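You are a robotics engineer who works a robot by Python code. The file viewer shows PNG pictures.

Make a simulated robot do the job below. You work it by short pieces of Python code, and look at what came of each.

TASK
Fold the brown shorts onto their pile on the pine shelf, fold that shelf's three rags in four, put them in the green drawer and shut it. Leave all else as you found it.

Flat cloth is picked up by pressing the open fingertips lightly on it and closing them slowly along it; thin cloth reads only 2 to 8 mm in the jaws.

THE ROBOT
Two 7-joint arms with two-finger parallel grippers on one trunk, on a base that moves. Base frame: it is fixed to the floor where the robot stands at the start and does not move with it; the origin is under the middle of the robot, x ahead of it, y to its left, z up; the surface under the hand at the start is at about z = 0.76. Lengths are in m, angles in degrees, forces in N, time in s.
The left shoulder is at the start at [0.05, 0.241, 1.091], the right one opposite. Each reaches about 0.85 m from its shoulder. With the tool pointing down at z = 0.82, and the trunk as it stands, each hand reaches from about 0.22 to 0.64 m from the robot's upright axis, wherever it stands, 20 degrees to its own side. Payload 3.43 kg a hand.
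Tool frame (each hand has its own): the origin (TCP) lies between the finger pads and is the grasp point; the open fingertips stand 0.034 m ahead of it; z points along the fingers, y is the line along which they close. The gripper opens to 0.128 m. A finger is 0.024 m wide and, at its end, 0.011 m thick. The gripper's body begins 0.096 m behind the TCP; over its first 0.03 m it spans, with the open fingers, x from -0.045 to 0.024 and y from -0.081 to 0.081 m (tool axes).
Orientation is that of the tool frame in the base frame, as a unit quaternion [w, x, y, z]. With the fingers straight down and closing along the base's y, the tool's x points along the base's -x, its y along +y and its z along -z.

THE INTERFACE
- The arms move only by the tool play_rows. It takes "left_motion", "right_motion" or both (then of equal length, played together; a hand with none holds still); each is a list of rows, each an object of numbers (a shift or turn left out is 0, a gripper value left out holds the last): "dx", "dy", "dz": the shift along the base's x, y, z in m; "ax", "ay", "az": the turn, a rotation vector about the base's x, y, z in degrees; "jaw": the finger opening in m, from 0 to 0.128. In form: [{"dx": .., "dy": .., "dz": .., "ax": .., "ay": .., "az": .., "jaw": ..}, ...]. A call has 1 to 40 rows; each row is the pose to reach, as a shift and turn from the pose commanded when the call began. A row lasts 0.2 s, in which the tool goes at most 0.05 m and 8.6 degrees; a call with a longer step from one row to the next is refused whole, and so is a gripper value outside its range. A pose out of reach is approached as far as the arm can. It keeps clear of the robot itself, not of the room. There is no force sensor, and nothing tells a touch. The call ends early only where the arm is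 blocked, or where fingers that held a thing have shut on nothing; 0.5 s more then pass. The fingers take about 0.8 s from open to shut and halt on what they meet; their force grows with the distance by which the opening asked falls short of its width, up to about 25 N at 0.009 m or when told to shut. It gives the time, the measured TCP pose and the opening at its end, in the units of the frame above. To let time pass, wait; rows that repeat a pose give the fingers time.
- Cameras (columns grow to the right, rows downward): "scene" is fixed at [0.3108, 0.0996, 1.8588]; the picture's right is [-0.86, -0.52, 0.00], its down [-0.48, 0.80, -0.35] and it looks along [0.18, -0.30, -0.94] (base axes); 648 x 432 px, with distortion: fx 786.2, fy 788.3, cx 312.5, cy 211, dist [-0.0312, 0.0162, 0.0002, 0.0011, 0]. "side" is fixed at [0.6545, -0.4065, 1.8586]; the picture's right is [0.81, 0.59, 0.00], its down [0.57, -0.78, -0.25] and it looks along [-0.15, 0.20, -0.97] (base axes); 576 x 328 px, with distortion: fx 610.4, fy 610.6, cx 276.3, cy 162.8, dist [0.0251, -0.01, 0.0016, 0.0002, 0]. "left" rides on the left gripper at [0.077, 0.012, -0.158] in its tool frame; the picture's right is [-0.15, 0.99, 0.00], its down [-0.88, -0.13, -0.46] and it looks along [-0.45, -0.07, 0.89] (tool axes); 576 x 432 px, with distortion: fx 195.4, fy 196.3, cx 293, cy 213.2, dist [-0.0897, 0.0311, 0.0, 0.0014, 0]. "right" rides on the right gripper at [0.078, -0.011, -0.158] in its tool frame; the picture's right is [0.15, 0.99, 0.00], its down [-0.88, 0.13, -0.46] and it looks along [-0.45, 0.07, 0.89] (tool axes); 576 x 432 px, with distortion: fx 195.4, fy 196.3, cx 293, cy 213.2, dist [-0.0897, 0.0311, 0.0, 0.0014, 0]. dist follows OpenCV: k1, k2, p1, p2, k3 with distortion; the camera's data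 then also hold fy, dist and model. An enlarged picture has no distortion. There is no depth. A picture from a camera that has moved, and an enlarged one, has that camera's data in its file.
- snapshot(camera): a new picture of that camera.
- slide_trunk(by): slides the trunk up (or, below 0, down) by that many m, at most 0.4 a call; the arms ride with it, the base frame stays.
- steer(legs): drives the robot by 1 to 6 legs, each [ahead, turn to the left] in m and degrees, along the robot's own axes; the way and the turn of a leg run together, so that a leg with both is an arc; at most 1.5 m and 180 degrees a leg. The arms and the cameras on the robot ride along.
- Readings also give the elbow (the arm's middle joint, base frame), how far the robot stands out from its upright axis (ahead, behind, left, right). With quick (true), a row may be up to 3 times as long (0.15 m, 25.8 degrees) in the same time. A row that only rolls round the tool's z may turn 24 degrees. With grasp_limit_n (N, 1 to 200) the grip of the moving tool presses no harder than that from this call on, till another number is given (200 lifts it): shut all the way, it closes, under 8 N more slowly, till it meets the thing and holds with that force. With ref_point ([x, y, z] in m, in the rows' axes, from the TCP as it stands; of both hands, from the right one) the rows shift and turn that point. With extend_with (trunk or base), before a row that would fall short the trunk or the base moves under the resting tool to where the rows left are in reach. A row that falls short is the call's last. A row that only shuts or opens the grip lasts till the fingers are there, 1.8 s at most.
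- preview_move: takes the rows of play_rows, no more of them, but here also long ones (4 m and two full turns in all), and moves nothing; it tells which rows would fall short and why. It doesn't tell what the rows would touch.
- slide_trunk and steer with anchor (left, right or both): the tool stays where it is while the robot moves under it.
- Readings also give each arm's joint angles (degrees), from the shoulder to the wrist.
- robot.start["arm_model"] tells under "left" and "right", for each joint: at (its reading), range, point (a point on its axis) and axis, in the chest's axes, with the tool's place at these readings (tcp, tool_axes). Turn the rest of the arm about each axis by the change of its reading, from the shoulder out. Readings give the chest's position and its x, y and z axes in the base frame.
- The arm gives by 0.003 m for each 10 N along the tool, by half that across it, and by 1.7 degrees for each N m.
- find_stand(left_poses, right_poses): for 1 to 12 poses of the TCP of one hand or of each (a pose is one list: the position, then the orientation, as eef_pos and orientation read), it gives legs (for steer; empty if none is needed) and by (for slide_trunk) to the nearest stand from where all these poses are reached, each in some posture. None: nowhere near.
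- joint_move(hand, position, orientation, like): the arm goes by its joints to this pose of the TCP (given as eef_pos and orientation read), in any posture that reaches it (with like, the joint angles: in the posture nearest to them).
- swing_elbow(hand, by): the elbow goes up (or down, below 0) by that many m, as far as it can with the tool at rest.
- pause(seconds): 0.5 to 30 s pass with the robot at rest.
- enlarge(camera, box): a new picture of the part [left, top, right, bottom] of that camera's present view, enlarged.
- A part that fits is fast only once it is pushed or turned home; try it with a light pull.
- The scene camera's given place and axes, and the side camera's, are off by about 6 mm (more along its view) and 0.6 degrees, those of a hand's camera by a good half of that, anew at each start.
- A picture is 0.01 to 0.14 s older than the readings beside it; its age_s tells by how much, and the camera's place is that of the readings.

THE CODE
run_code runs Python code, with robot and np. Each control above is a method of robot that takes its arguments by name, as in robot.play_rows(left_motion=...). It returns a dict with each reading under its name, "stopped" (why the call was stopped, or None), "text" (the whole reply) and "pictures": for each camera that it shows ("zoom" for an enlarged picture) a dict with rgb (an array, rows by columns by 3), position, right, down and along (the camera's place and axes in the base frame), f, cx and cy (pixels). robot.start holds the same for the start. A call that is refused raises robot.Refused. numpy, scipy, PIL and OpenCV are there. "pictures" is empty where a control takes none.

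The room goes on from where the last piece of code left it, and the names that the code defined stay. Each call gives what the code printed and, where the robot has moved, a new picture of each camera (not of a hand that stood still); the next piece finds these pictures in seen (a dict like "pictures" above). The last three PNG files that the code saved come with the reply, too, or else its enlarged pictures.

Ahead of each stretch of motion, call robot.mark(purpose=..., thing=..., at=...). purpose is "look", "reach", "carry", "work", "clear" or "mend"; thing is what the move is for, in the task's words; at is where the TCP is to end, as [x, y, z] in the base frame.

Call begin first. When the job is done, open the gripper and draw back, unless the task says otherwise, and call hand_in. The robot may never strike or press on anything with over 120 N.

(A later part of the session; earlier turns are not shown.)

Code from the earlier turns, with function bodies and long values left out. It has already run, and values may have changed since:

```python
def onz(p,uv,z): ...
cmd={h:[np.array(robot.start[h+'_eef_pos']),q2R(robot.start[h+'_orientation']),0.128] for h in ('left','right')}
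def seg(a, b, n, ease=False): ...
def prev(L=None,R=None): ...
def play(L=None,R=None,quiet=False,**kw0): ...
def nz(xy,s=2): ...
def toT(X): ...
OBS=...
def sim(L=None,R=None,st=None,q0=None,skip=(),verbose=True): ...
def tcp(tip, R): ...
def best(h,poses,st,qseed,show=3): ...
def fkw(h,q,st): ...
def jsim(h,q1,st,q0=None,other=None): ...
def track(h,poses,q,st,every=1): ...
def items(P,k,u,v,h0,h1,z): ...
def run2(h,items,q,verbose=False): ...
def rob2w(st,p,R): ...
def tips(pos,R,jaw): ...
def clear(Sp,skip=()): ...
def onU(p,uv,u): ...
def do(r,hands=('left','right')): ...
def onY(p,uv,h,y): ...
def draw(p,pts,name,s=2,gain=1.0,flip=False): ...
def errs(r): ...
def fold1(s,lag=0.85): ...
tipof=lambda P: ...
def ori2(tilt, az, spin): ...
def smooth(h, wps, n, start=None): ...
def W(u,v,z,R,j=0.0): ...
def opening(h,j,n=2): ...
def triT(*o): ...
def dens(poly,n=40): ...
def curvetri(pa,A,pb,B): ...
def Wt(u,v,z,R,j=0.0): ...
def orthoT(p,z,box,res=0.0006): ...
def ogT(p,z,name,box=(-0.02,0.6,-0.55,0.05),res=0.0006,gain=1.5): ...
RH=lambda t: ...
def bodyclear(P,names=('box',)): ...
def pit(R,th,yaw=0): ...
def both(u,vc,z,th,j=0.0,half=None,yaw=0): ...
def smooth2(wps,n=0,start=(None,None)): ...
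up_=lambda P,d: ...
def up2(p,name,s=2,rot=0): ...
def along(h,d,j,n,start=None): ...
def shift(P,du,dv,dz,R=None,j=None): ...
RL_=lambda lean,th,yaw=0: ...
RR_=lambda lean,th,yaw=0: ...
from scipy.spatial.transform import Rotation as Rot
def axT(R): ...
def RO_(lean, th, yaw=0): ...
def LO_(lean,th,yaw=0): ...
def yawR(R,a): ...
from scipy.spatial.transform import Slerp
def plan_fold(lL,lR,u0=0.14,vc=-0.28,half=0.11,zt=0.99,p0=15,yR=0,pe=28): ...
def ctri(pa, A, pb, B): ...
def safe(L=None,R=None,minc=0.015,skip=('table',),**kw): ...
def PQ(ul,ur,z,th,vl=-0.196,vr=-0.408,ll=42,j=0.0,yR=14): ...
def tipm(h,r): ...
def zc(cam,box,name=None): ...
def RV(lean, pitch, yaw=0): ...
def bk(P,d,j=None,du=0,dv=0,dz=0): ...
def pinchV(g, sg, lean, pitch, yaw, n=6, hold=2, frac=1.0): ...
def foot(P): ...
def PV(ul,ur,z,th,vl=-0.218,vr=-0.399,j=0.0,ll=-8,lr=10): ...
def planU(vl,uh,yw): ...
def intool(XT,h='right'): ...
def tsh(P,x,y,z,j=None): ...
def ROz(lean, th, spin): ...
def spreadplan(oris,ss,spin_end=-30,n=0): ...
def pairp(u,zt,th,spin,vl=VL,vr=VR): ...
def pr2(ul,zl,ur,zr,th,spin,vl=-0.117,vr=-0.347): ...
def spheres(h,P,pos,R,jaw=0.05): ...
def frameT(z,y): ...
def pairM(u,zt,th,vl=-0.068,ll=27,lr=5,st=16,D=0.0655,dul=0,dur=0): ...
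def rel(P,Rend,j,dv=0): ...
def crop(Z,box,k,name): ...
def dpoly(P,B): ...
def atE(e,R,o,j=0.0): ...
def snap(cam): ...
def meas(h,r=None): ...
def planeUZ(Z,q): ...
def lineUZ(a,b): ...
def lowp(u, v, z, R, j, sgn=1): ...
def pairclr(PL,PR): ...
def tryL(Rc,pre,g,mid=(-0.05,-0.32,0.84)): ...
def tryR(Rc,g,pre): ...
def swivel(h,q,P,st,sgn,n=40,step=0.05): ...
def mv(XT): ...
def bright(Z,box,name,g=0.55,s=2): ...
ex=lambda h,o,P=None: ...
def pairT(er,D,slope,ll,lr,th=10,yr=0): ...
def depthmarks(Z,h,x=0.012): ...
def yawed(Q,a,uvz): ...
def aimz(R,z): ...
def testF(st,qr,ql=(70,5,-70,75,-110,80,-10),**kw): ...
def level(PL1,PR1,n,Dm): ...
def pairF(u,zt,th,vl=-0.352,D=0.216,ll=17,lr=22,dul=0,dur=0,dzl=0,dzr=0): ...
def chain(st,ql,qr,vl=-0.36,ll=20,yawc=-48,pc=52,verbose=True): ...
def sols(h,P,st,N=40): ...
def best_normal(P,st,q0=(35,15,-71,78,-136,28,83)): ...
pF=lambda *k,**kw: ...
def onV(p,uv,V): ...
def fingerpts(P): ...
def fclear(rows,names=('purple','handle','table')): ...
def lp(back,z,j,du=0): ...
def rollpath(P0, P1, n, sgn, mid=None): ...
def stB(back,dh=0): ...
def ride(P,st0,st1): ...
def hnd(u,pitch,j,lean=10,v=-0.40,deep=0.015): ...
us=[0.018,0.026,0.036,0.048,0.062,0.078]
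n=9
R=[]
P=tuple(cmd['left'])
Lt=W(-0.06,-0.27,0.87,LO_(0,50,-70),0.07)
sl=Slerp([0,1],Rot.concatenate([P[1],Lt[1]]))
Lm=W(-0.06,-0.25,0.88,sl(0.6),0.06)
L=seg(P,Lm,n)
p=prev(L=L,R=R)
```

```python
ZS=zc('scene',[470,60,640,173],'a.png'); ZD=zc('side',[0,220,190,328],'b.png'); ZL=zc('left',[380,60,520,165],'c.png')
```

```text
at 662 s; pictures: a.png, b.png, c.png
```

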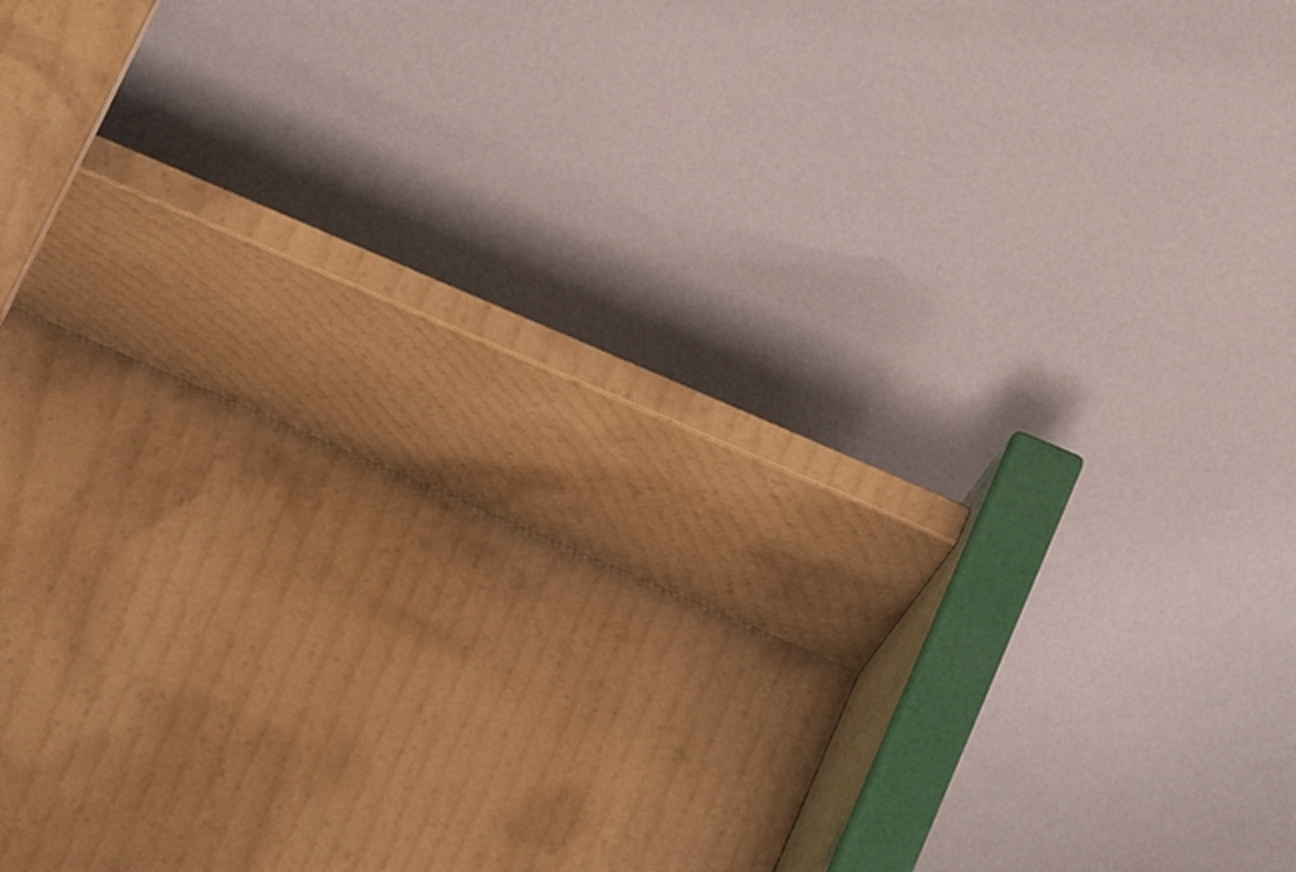

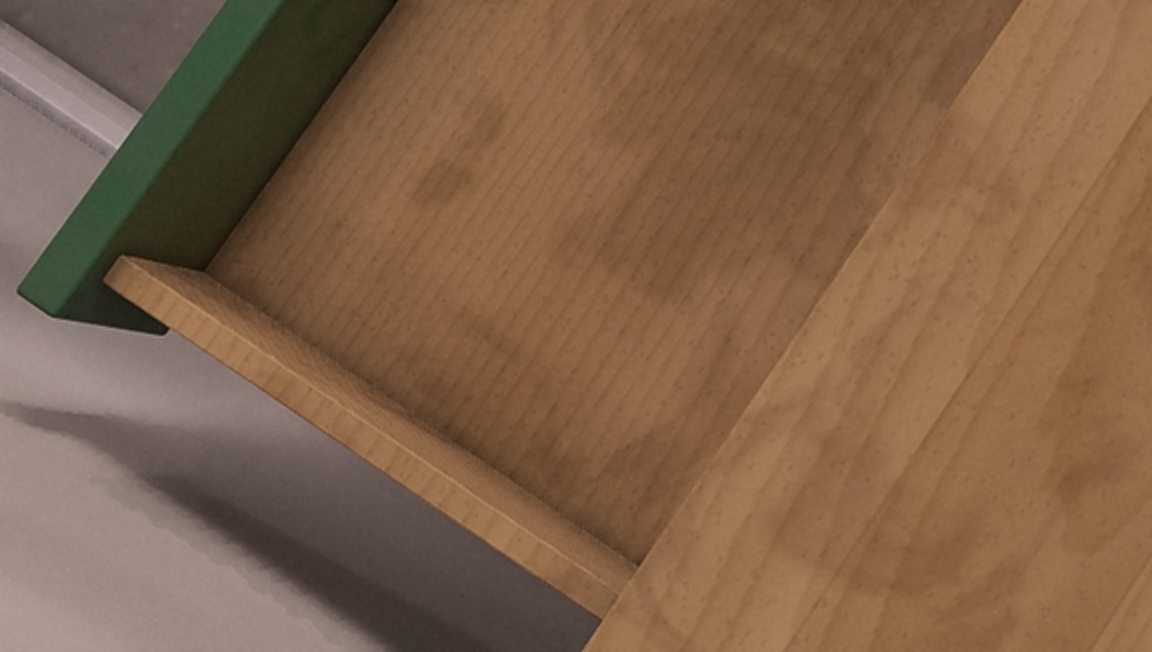

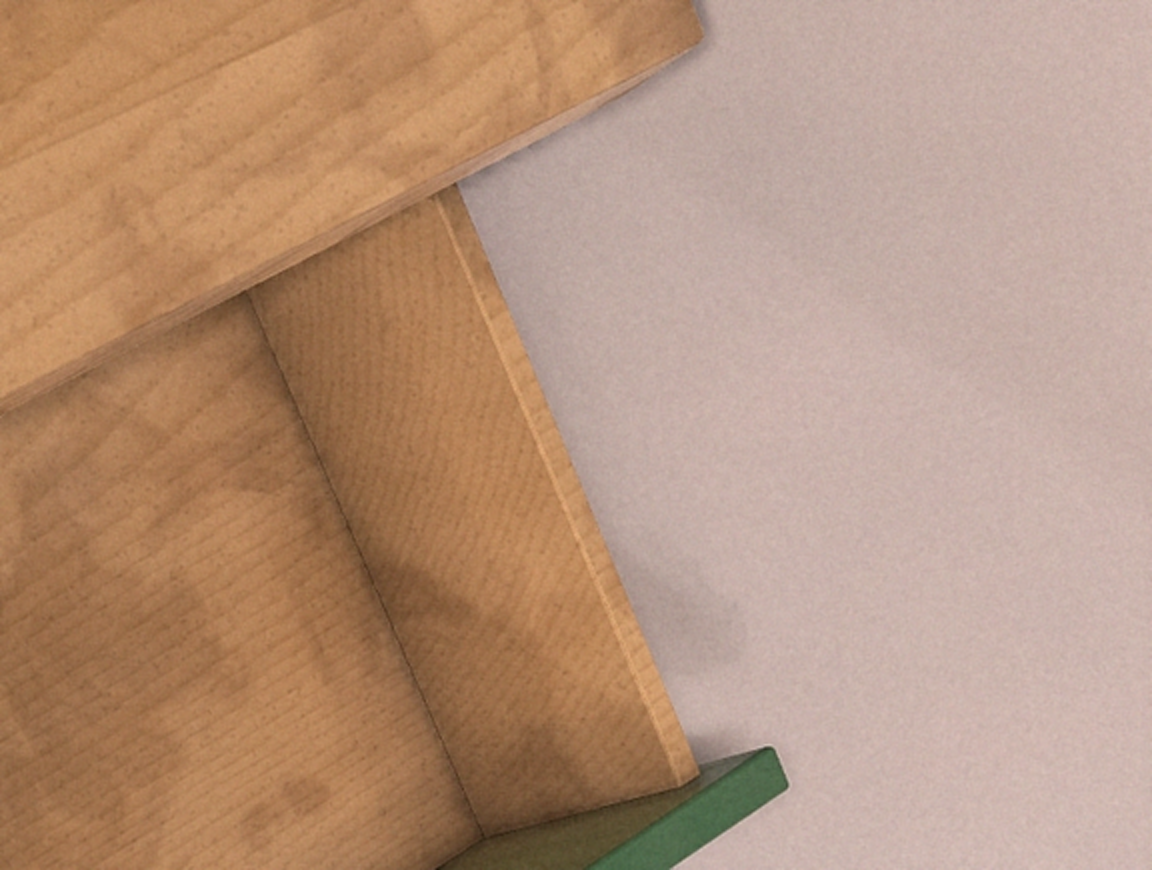

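```python
ZD2=zc('side',[190,0,380,108],'a.png'); ZL2=zc('left',[50,100,250,280],'b.png'); ZS2=zc('scene',[180,330,380,432],'c.png')
```

```text
at 662 s; pictures: a.png, b.png, c.png
```

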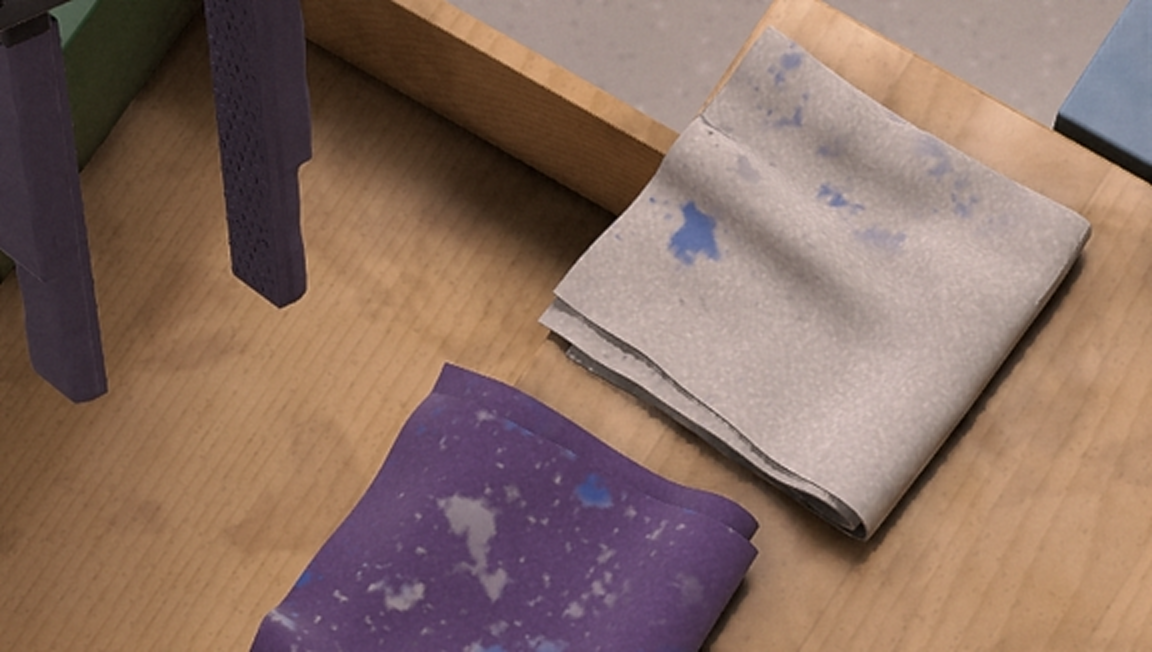

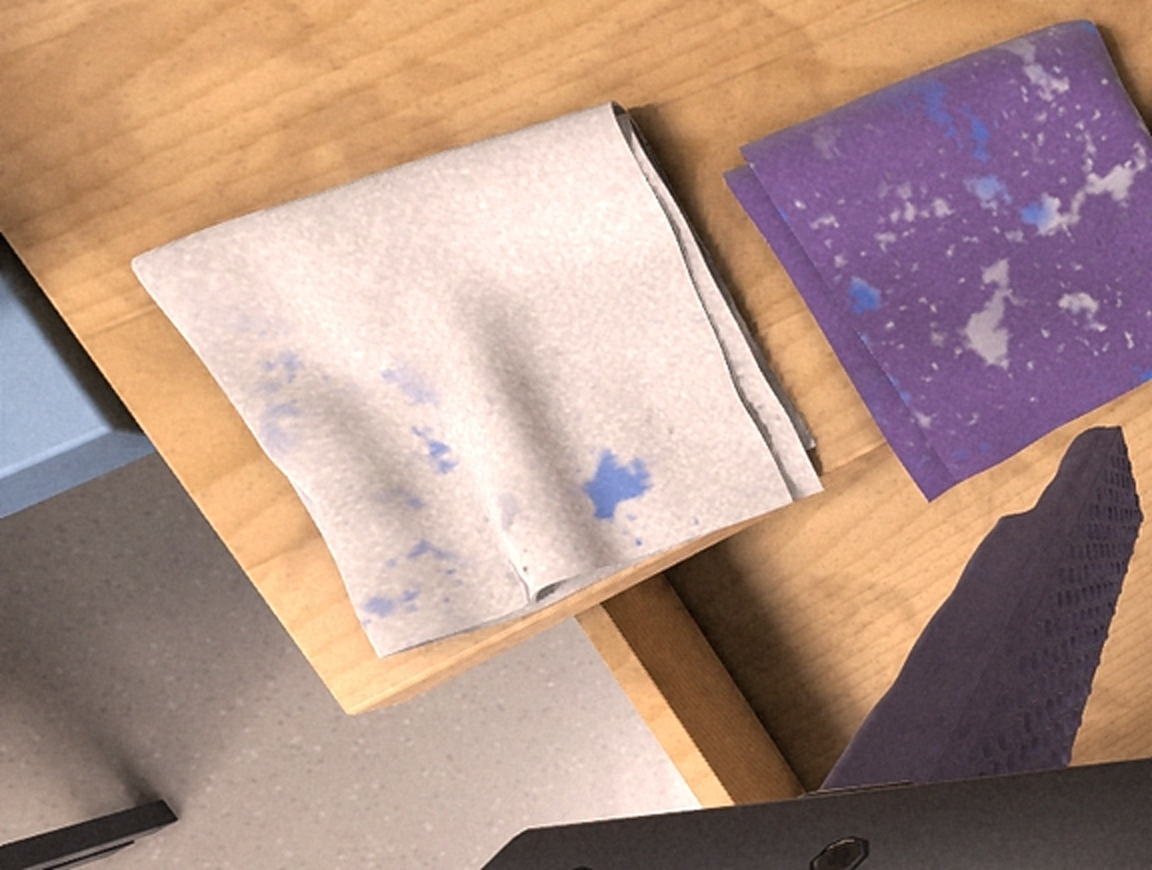

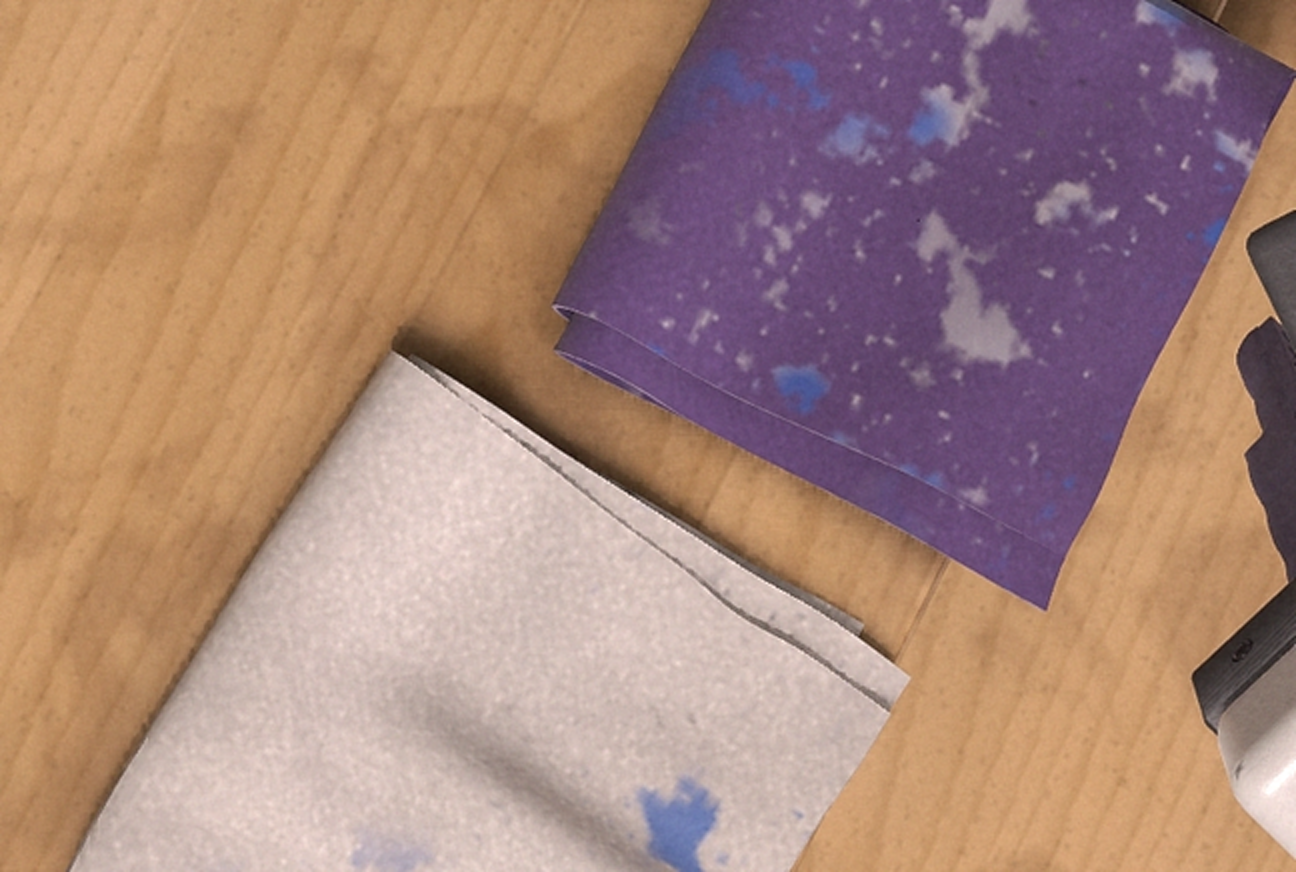

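```python
print('floor corner',triT((ZS,nz((857,676))),(ZD,nz((206,271))),(ZL,nz((485,836)))))
print('side top inner',triT((ZS,nz((952,545))),(ZD,nz((128,257))),(ZL,nz((678,787)))))
print('front top inner',triT((ZS,nz((1016,432))),(ZD,nz((55,316))),(ZL,nz((768,746)))))
print('front top outer',triT((ZS,nz((1082,460))),(ZD,nz((18,291))),(ZL,nz((789,786)))))
print('floor stain',triT((ZS,nz((550,820))),(ZD,nz((440,183))),(ZL,nz((270,820)))))
print('left wall floor line',[toT(onz(ZD2,nz(p),0.665)).round(3) for p in [(310,42),(612,212)]],[toT(onz(ZL2,nz(p),0.665)).round(3) for p in [(668,575),(803,790)]])
print('left wall top inner',[toT(onz(ZD2,nz(p),0.722)).round(3) for p in [(400,5),(662,155)]])
for nm,a,b,c in [('white top RF',(554,292),(793,500),(889,712)),('white 2nd RF',(539,321),(821,490),(909,679)),('white low RF',(567,355),(816,448),(862,623)),('purple LF',(445,363),(931,501),(1047,609)),('purple top LF',(434,393),(950,478),(1060,562)),('white spine R',(865,540),(612,102),(393,350))]:
    print(nm,triT((ZD2,nz(a)),(ZL2,nz(b)),(ZS2,nz(c))))
print('white LF',triT((ZD2,nz((768,25))),(ZL2,nz((381,657)))),'white LB',triT((ZD2,nz((1089,224))),(ZL2,nz((132,262)))))
```

```text
floor corner (array([-0.1966, -0.7354,  0.6636]), array([0.0039, 0.001 , 0.0033]))
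side top inner (array([-0.1962, -0.7363,  0.7256]), array([0.0034, 0.001 , 0.0026]))
front top inner (array([-0.1978, -0.76  ,  0.7376]), array([0.0034, 0.0011, 0.0033]))
front top outer (array([-0.2121, -0.7598,  0.7385]), array([0.0037, 0.0011, 0.0032]))
floor stain (array([-0.1529, -0.6758,  0.6467]), array([0.0024, 0.0024, 0.0029]))
left wall floor line [array([-0.155, -0.059,  0.665]), array([-0.029, -0.058,  0.665])] [array([ 0.016, -0.058,  0.665]), array([-0.091, -0.056,  0.665])]
left wall top inner [array([-0.117, -0.055,  0.722]), array([-0.011, -0.055,  0.722])]
white top RF (array([-0.001 , -0.1372,  0.7764]), array([0.002 , 0.0024, 0.0017]))
white 2nd RF (array([-0.0013, -0.1454,  0.77  ]), array([0.0022, 0.0026, 0.0016]))
white low RF (array([ 0.0121, -0.1509,  0.7697]), array([0.0018, 0.0019, 0.001 ]))
purple LF (array([-0.0205, -0.172 ,  0.764 ]), array([0.002 , 0.0028, 0.0018]))
purple top LF (array([-0.0177, -0.1819,  0.764 ]), array([0.0026, 0.0039, 0.0025]))
white spine R (array([ 0.126 , -0.1562,  0.7789]), array([0.0033, 0.0031, 0.0018]))
white LF (array([ 0.0112, -0.0309,  0.7946]), array([0.0003, 0.0003])) white LB (array([ 0.1318, -0.0321,  0.7856]), array([0.0005, 0.0005]))
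at 662 s; pictures: none, as the robot has not moved
```

```python
OBS.pop('handle',None)
OBS['dfront']=([-0.213,-0.762,0.64],[-0.197,-0.03,0.738]); OBS['dhandle']=([-0.258,-0.487,0.685],[-0.213,-0.313,0.70])
OBS['dleft']=([-0.2,-0.058,0.64],[0.01,-0.044,0.726]); OBS['dright']=([-0.2,-0.75,0.64],[0.01,-0.735,0.726]); OBS['dfloor']=([-0.2,-0.75,0.64],[0.3,-0.044,0.662])
OBS['table']=([0.001,-0.8,0.733],[0.6,0,0.76]); OBS['white']=([-0.002,-0.158,0.76],[0.135,-0.028,0.797])
h1=hnd(-0.255,14,0.018,deep=0.017); h2=hnd(-0.254,14,0.023,deep=0.012); h3=hnd(-0.254,14,0.024,deep=-0.025)
Rp=RV(0,7,0)
sl=Slerp([0,1],Rot.concatenate([h3[1],Rp]))
wps=[W(-0.245,-0.42,0.785,sl(0.12),0.03),W(-0.12,-0.43,0.84,sl(0.55),0.044),W(0.03,-0.408,0.825,sl(0.95),0.048),W(0.058,-0.405,0.785,Rp,0.048)]
R=[h1,h2]+seg(h2,h3,2)+smooth('right',wps,0,start=h3)
R+=seg(R[-1],W(0.058,-0.405,0.7645,Rp,0.048),3,ease=True)
print(len(R),fclear(R,('dfront','table')))
safe(R=R,minc=0.015,skip=('table','dhandle','dfront'))
p=prev(R=R); assert 'every row is in reach' in p['text']
robot.mark(purpose='reach',thing='red rag',at=R[-1][0].tolist())
play(R=R); print(meas('right'))
ZR=zc('right',[190,100,400,258],'b.png'); ZL=zc('left',[260,40,400,160],'c.png')
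```

```text
23 {'dfront': (0.0158, 1), 'table': (0.003, 22)}
{'r.wallR': (0.032, 5), 'r.dfront': (0.012, 1), 'r.dhandle': (-0.012, 0), 'r.dfloor': (0.037, 0)} n 23
  q {'left': array([  58.,   30.,  -74.,  108., -130.,   70.,   64.]), 'right': array([  63.,    9.,  -71.,   41., -120.,   72.,   22.])}
every row is in reach
t 666.6 stopped None base [-0.1752, -0.081, -3.8] chest [-0.1762, -0.0813, 1.2323] out [0.7, 0.28, 0.44, 0.34]
  left [0.299, -0.103, 0.9119] z_t [ 0.31 -0.39 -0.87] gap 0.0588 elbow [0.139, 0.276, 1.09] q [58.2, 29.7, -74.4, 107.9, -129.9, 69.9, 64.3]
  right [0.4341, -0.2624, 0.8006] z_t [ 0.12  0.01 -0.99] gap 0.0458 elbow [0.134, -0.375, 1.101] q [63.6, 9.0, -71.0, 40.3, -120.3, 72.7, 21.9]
[ 0.     -0.0006  0.0024]
at 667 s; pictures: scene, right, side, b.png, c.png
```

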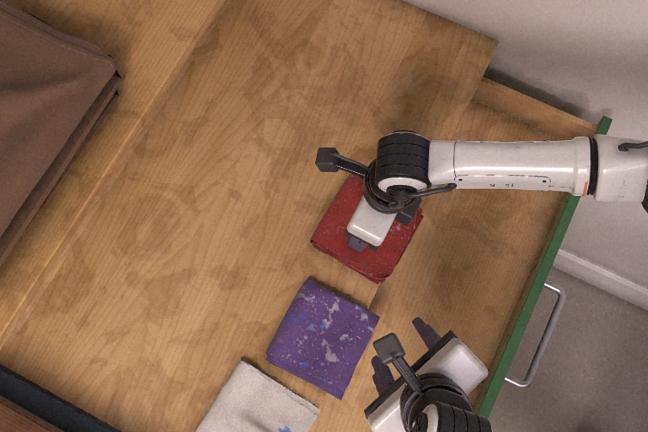

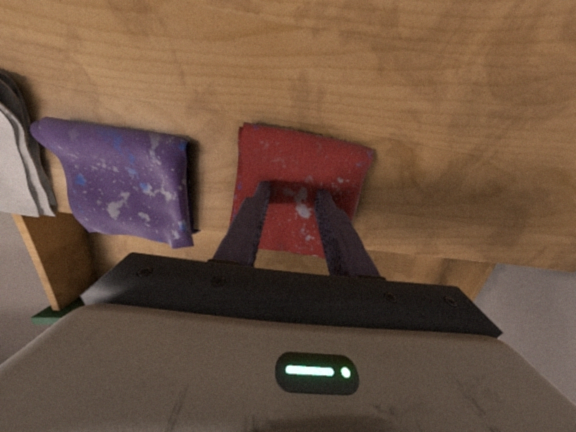

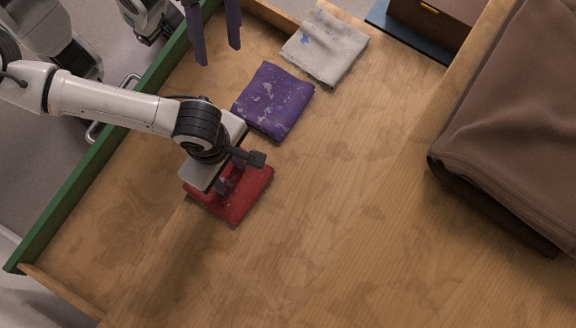

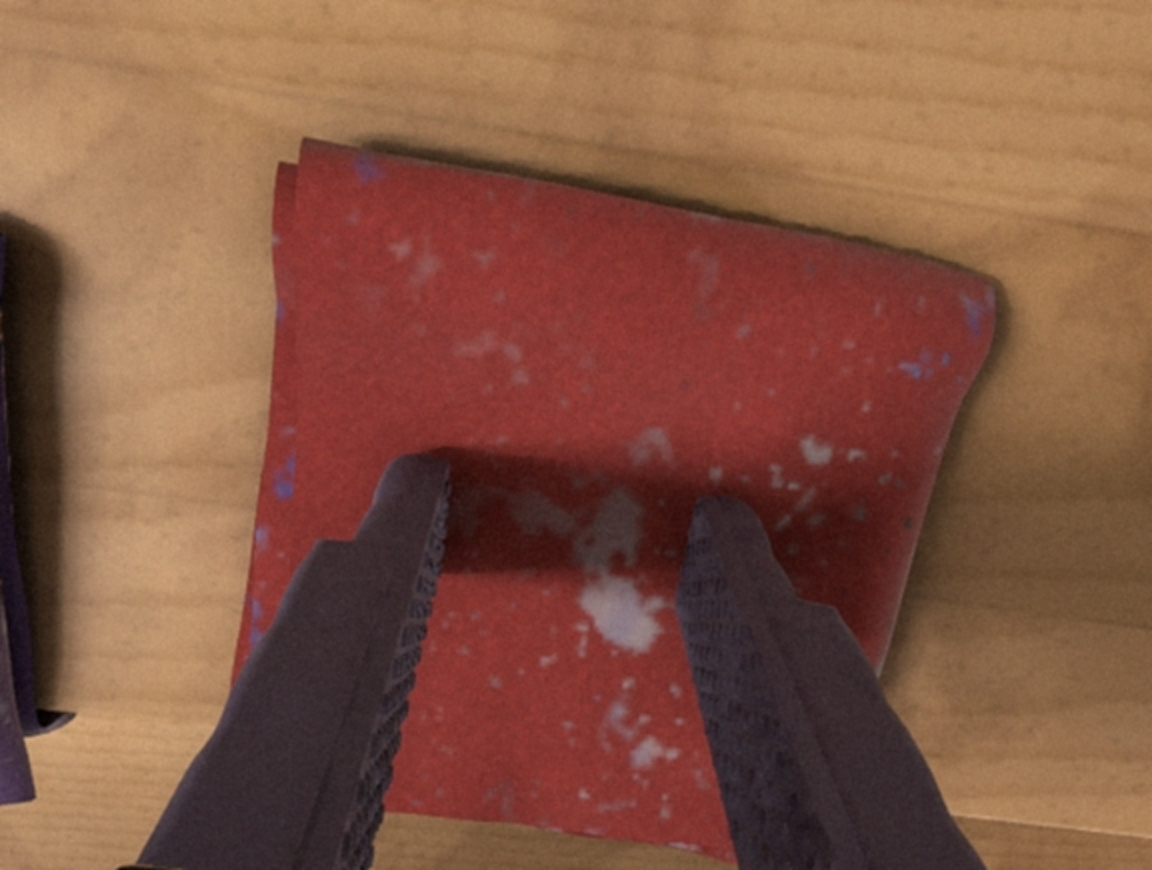

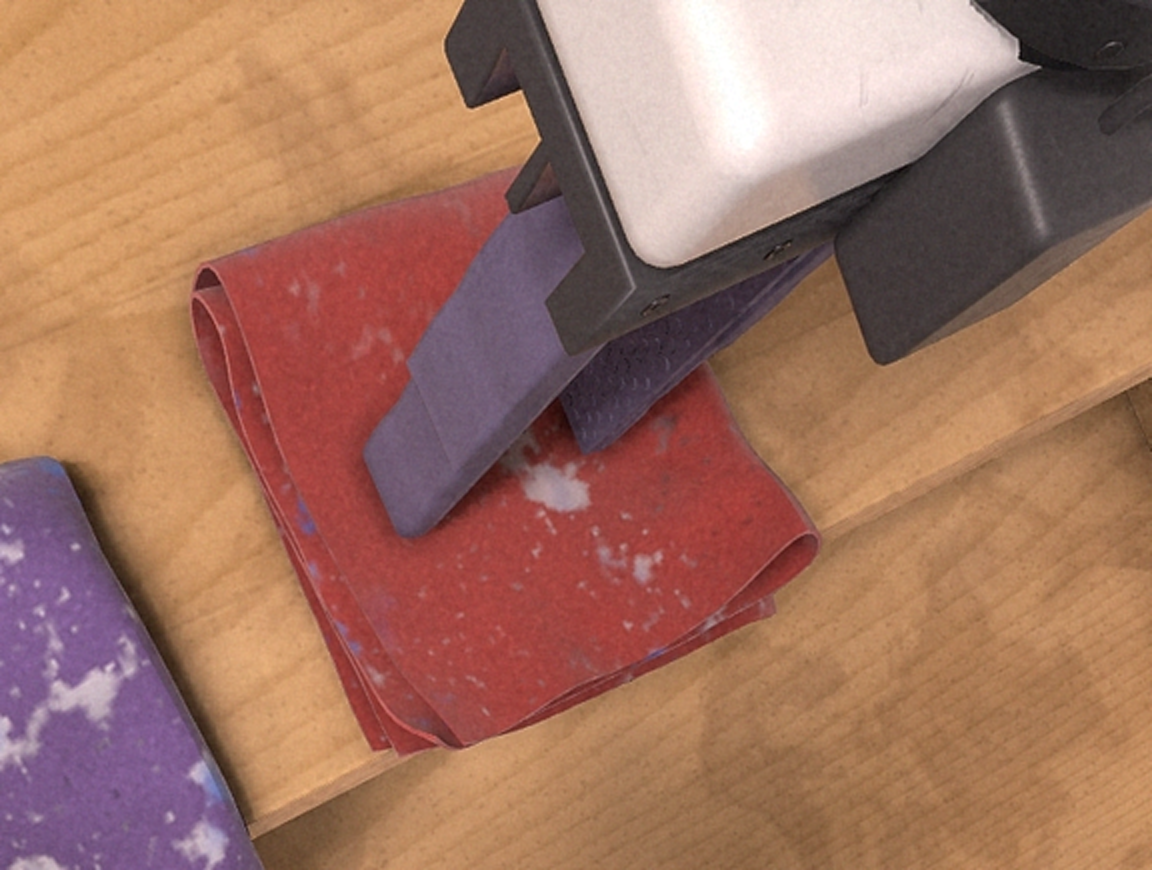

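```python
P=shift(tuple(cmd['right']),0,0,-0.0015)
R=[P]+seg(P,shift(P,-0.025,-0.004,0),6,ease=True)
robot.mark(purpose='carry',thing='red rag',at=R[-1][0].tolist())
play(R=R); print(meas('right'))
ZL=zc('left',[260,50,400,170],'c.png')
```

```text
t 668.4 stopped None base [-0.1752, -0.081, -3.8] chest [-0.1762, -0.0812, 1.2323] out [0.67, 0.28, 0.44, 0.38]
  left [0.2991, -0.1028, 0.9119] z_t [ 0.31 -0.39 -0.87] gap 0.0588 elbow [0.139, 0.276, 1.09] q [58.2, 29.7, -74.4, 107.9, -129.9, 69.8, 64.3]
  right [0.409, -0.2678, 0.7993] z_t [ 0.12  0.01 -0.99] gap 0.0458 elbow [0.12, -0.41, 1.09] q [60.9, 15.7, -71.7, 53.6, -121.4, 74.7, 28.0]
[-0.0004 -0.0001  0.0026]
at 668 s; pictures: scene, right, side, c.png
```

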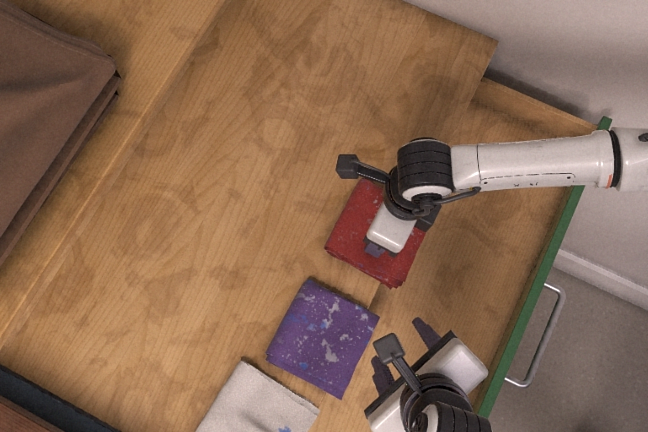

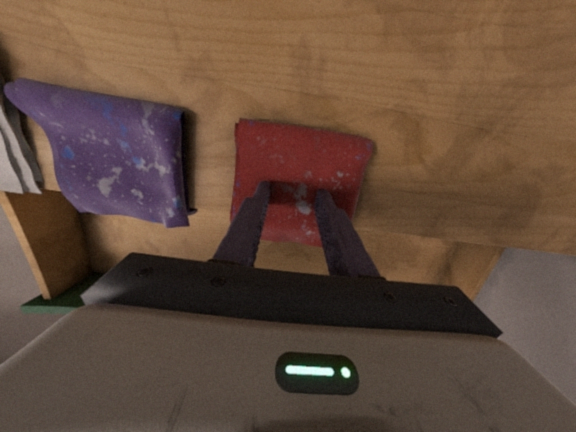

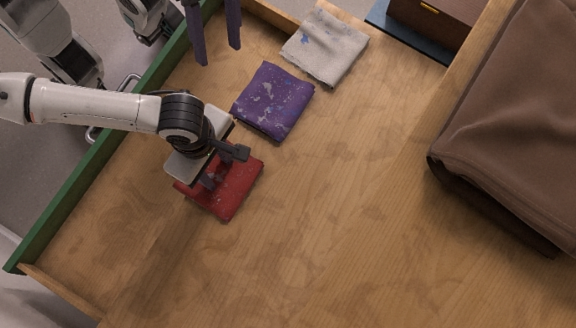

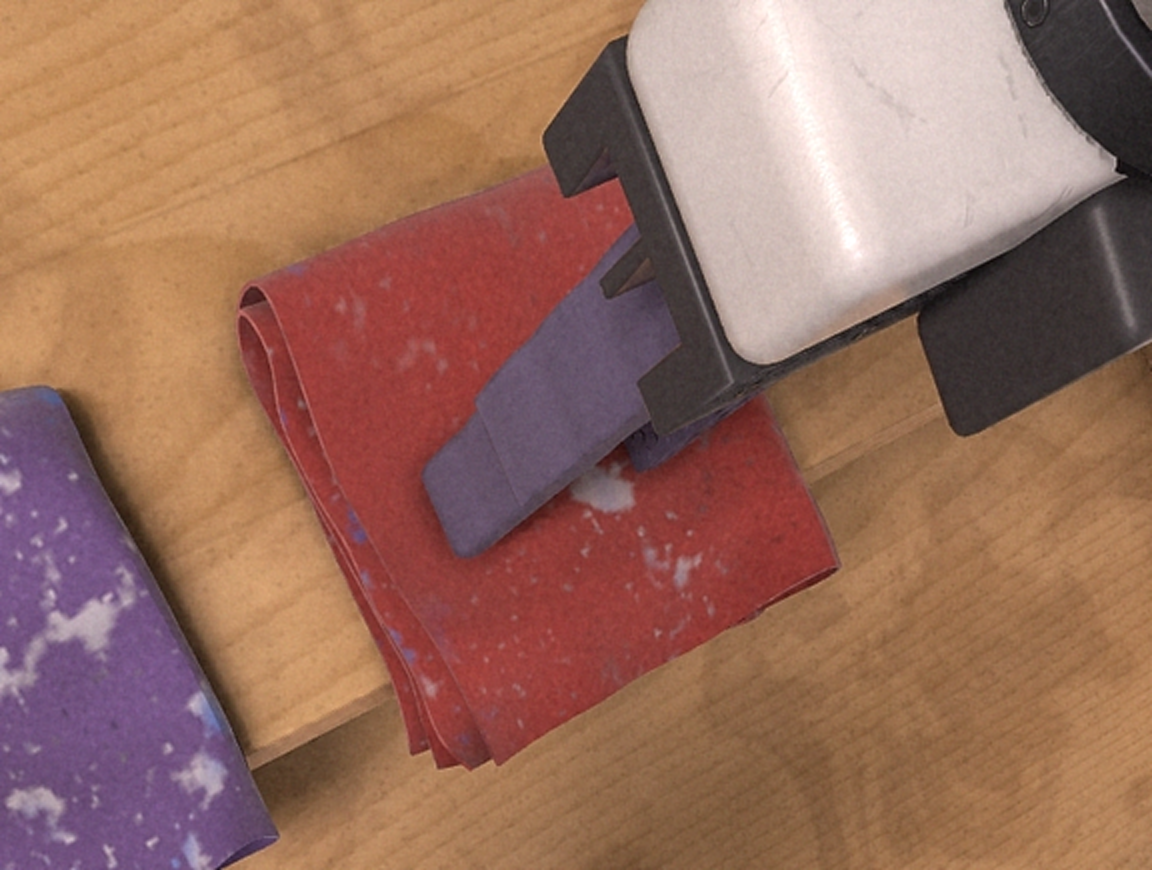

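```python
ZS=zc('scene',[365,260,425,300],'a.png'); ZL2=zc('left',[295,135,345,172],'b.png')
```

```text
at 668 s; pictures: a.png, b.png
```

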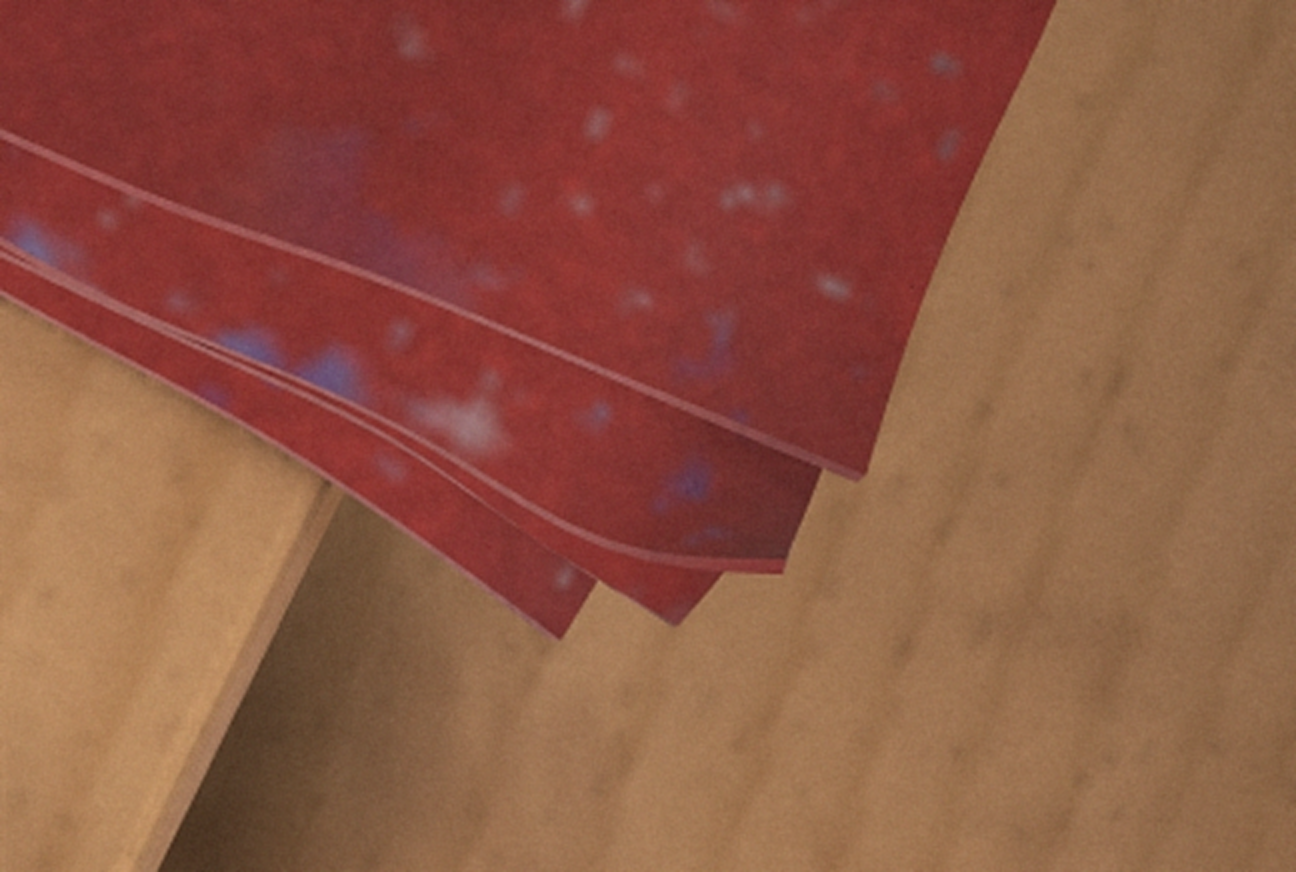

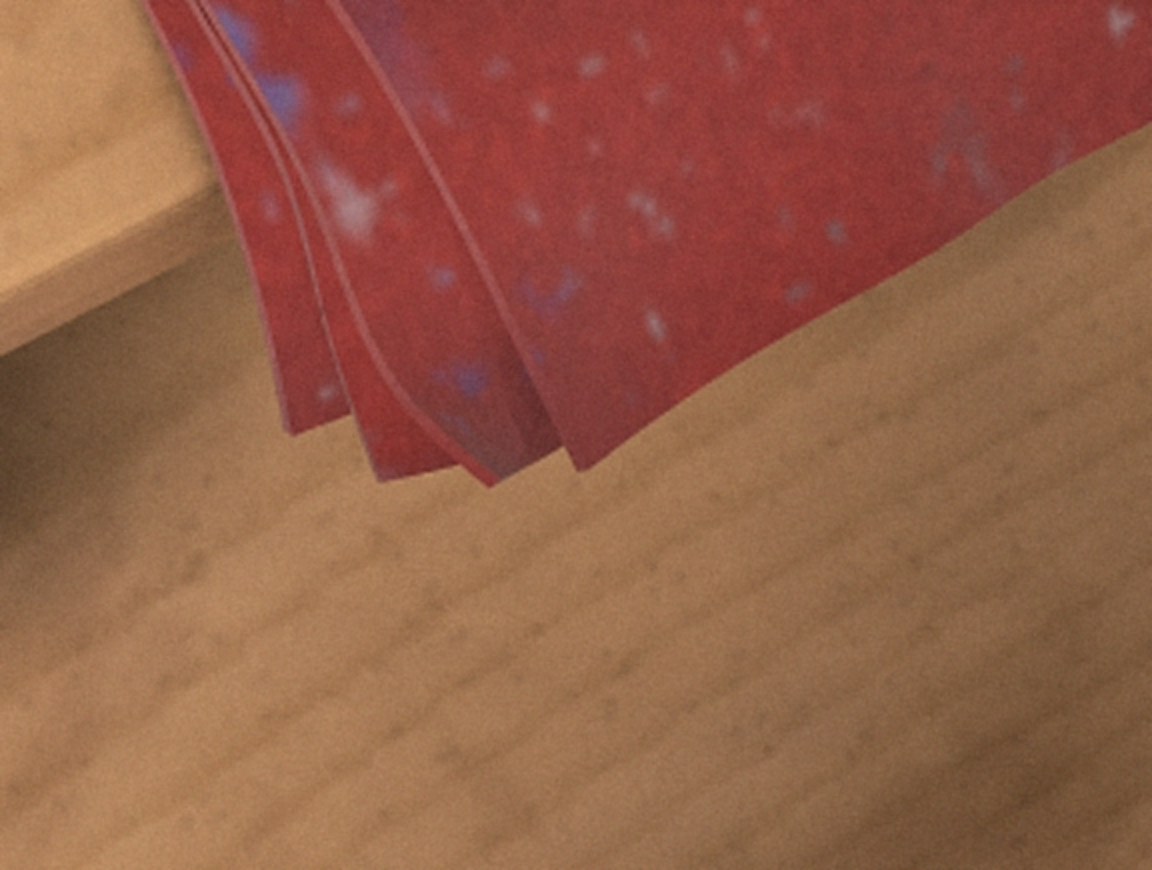

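```python
for a,b in [((560,638),(290,434)),((677,625),(379,482)),((785,567),(491,486)),((862,478),(583,470))]:
    print(triT((ZS,nz(a)),(ZL2,nz(b))))
Rc=LO_(0,52,-70); dz_=axT(Rc)[2]; hdir=np.array([dz_[0],dz_[1]])/np.hypot(dz_[0],dz_[1]); vc=-0.389
L=smooth('left',[lp(0.05,0.765,0.075,-0.025),lp(0.035,0.728,0.085,-0.014),lp(0.012,0.722,0.085,-0.003)],12)
L+=seg(L[-1],lp(0,0.722,0.085,-0.0005),2)
P=tuple(cmd['right']); Rw_=W(-0.06,-0.62,0.90,RV(0,15,0),0.03)
R=seg(P,shift(P,0,0,0.02),2)+smooth('right',[shift(P,-0.01,-0.04,0.07),Rw_],len(L)-2,start=shift(P,0,0,0.02))
print(len(L),len(R),fclear(L,('purple','table','dfloor')))
q,d=sim(L=L,R=R); print(d['pair'])
```

```text
(array([-0.0159, -0.3379,  0.773 ]), array([0.0015, 0.0015]))
(array([-0.0222, -0.3421,  0.7735]), array([0.0016, 0.0016]))
(array([-0.0269, -0.3476,  0.7783]), array([0.0017, 0.0017]))
(array([-0.0288, -0.3564,  0.7748]), array([0.0017, 0.0017]))
14 14 {'purple': (0.0098, 13), 'table': (0.0065, 13), 'dfloor': (0.0513, 11)}
{'l.table': (0.027, 13), 'l.purple': (0.007, 13), 'r.wallR': (0.021, 13)} n 14
  q {'left': array([  43.,    3.,  -70.,   55., -114.,   26.,   62.]), 'right': array([  59.,   61.,  -61.,   94., -110.,   78.,   21.])}
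(0.065, 1)
at 668 s; pictures: none, as the robot has not moved
```

```python
print(toT(onz(ZS,nz((325,480)),0.762)).round(4),toT(onz(ZL2,nz((290,434)),0.757)).round(4),toT(onz(ZL2,nz((583,470)),0.765)).round(4))
vc=-0.387
L=smooth('left',[lp(0.05,0.765,0.075,-0.025),lp(0.035,0.728,0.085,-0.014),lp(0.012,0.722,0.085,-0.003)],12)
L+=seg(L[-1],lp(0,0.722,0.085,-0.0005),2)
Rw_=W(0.03,-0.61,0.90,RV(0,15,0),0.03)
R=seg(P,shift(P,0,0,0.02),2)+smooth('right',[shift(P,0,-0.04,0.07),Rw_],len(L)-2,start=shift(P,0,0,0.02))
safe(L=L,R=R,minc=0.02,skip=('table','purple'))
p=prev(L=L,R=R); assert 'every row is in reach' in p['text']
robot.mark(purpose='reach',thing='red rag',at=L[-1][0].tolist())
play(L=L,R=R); print(meas('left'))
ZL=zc('left',[220,140,370,253],'b.png')
```

```text
[ 0.0015 -0.3445  0.762 ] [-0.0128 -0.3442  0.757 ] [-0.0265 -0.3608  0.765 ]
{'l.table': (0.027, 13), 'l.purple': (0.006, 13)} n 14
  q {'left': array([  43.,    4.,  -70.,   56., -114.,   26.,   62.]), 'right': array([  67.,   44.,  -63.,   69., -113.,   79.,   13.])}
every row is in reach
t 672.0 stopped None base [-0.1752, -0.081, -3.8] chest [-0.1761, -0.0812, 1.2323] out [0.67, 0.28, 0.32, 0.51]
  left [0.3667, -0.2487, 0.7782] z_t [ 0.33 -0.72 -0.62] gap 0.0847 elbow [0.106, 0.143, 1.009] q [42.8, 3.8, -68.5, 56.2, -115.7, 26.7, 61.9]
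  right [0.4169, -0.4689, 0.9352] z_t [ 0.25  0.02 -0.97] gap 0.029 elbow [0.064, -0.541, 1.15] q [67.4, 43.6, -63.1, 68.7, -112.1, 79.5, 12.5]
[ 0.0004 -0.0004  0.0018]
at 672 s; pictures: scene, right, left, side, b.png
```

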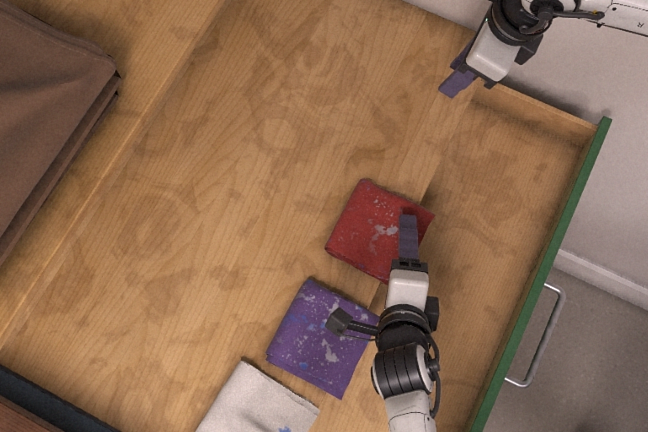

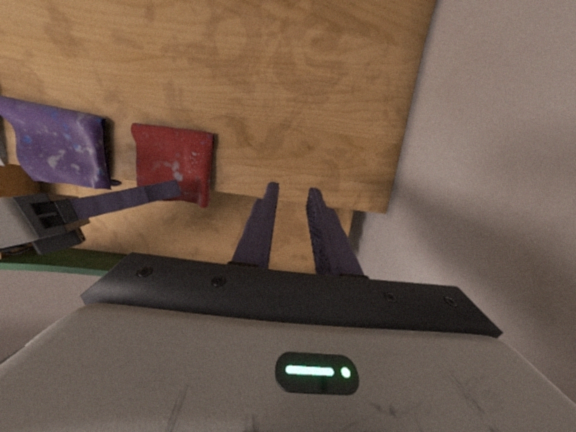

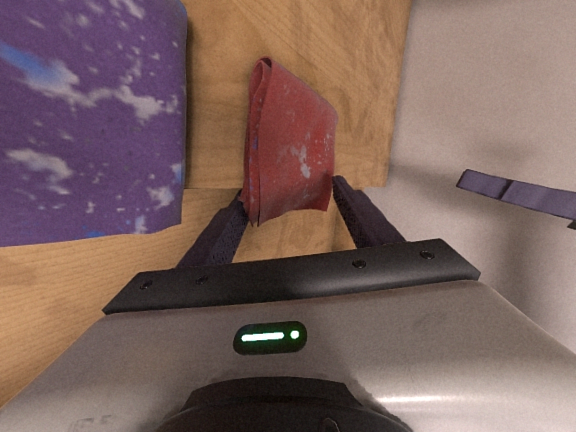

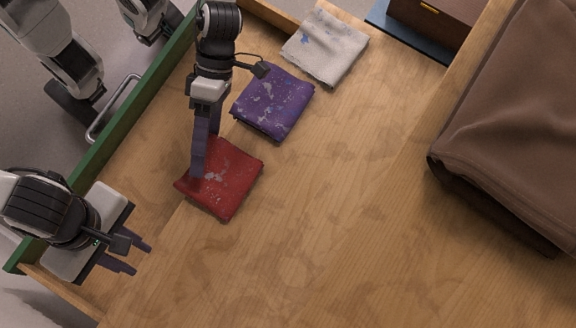

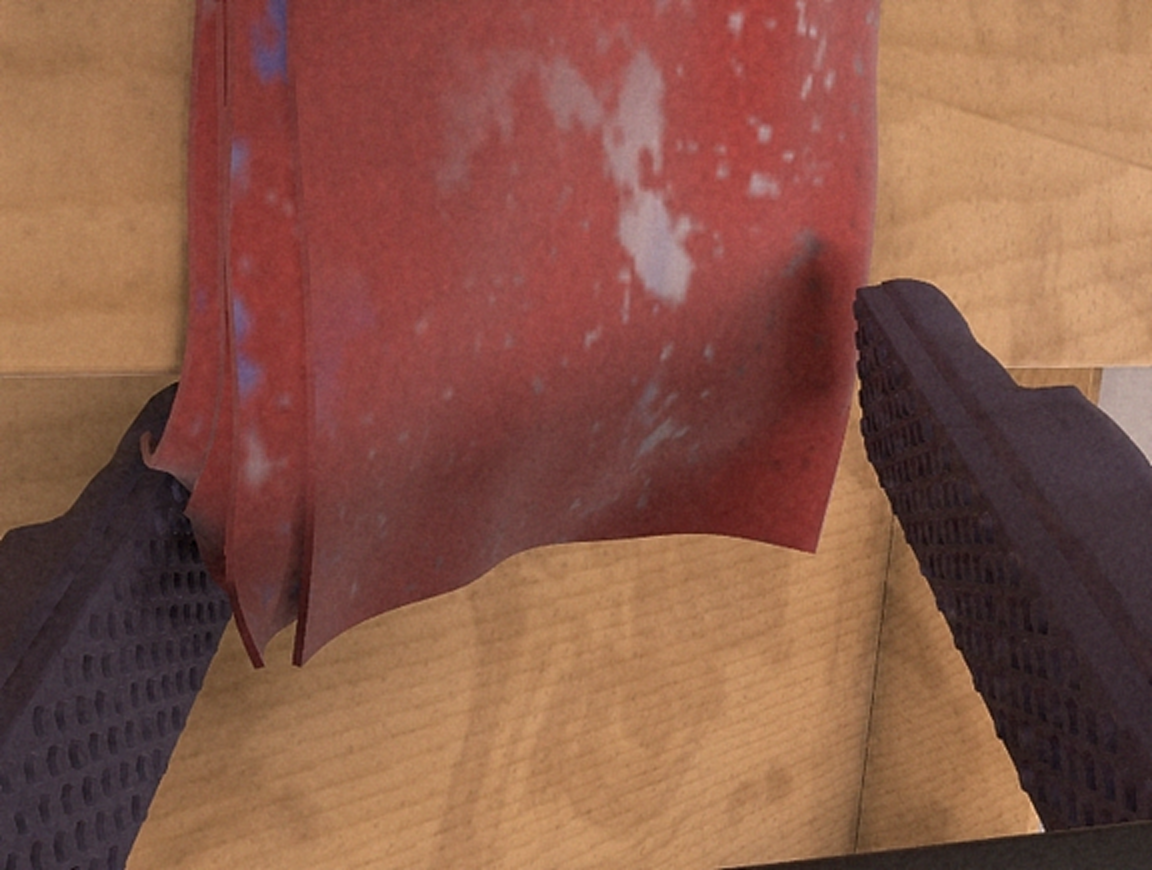

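```python
L=[lp(0,0.727,0.080,-0.003),lp(0,0.734,0.072,-0.006),lp(0,0.741,0.063,-0.008),lp(0,0.748,0.054,-0.008),lp(0,0.754,0.045,-0.007),lp(0,0.759,0.038,-0.005),lp(0,0.762,0.032,-0.003)]
play(L=L); print(meas('left'))
ZL=zc('left',[230,150,350,240],'b.png')
```

```text
t 673.7 stopped None base [-0.1752, -0.081, -3.8] chest [-0.1762, -0.0813, 1.232] out [0.67, 0.28, 0.34, 0.51]
  left [0.3573, -0.2338, 0.7973] z_t [ 0.32 -0.72 -0.61] gap 0.0318 elbow [0.107, 0.172, 1.01] q [42.7, 9.1, -69.2, 66.0, -121.4, 29.2, 70.8]
  right [0.417, -0.4687, 0.9353] z_t [ 0.25  0.02 -0.97] gap 0.029 elbow [0.065, -0.541, 1.15] q [67.5, 43.6, -63.1, 68.7, -112.1, 79.5, 12.5]
[ 0.0002 -0.0002  0.0018]
at 674 s; pictures: scene, left, side, b.png
```

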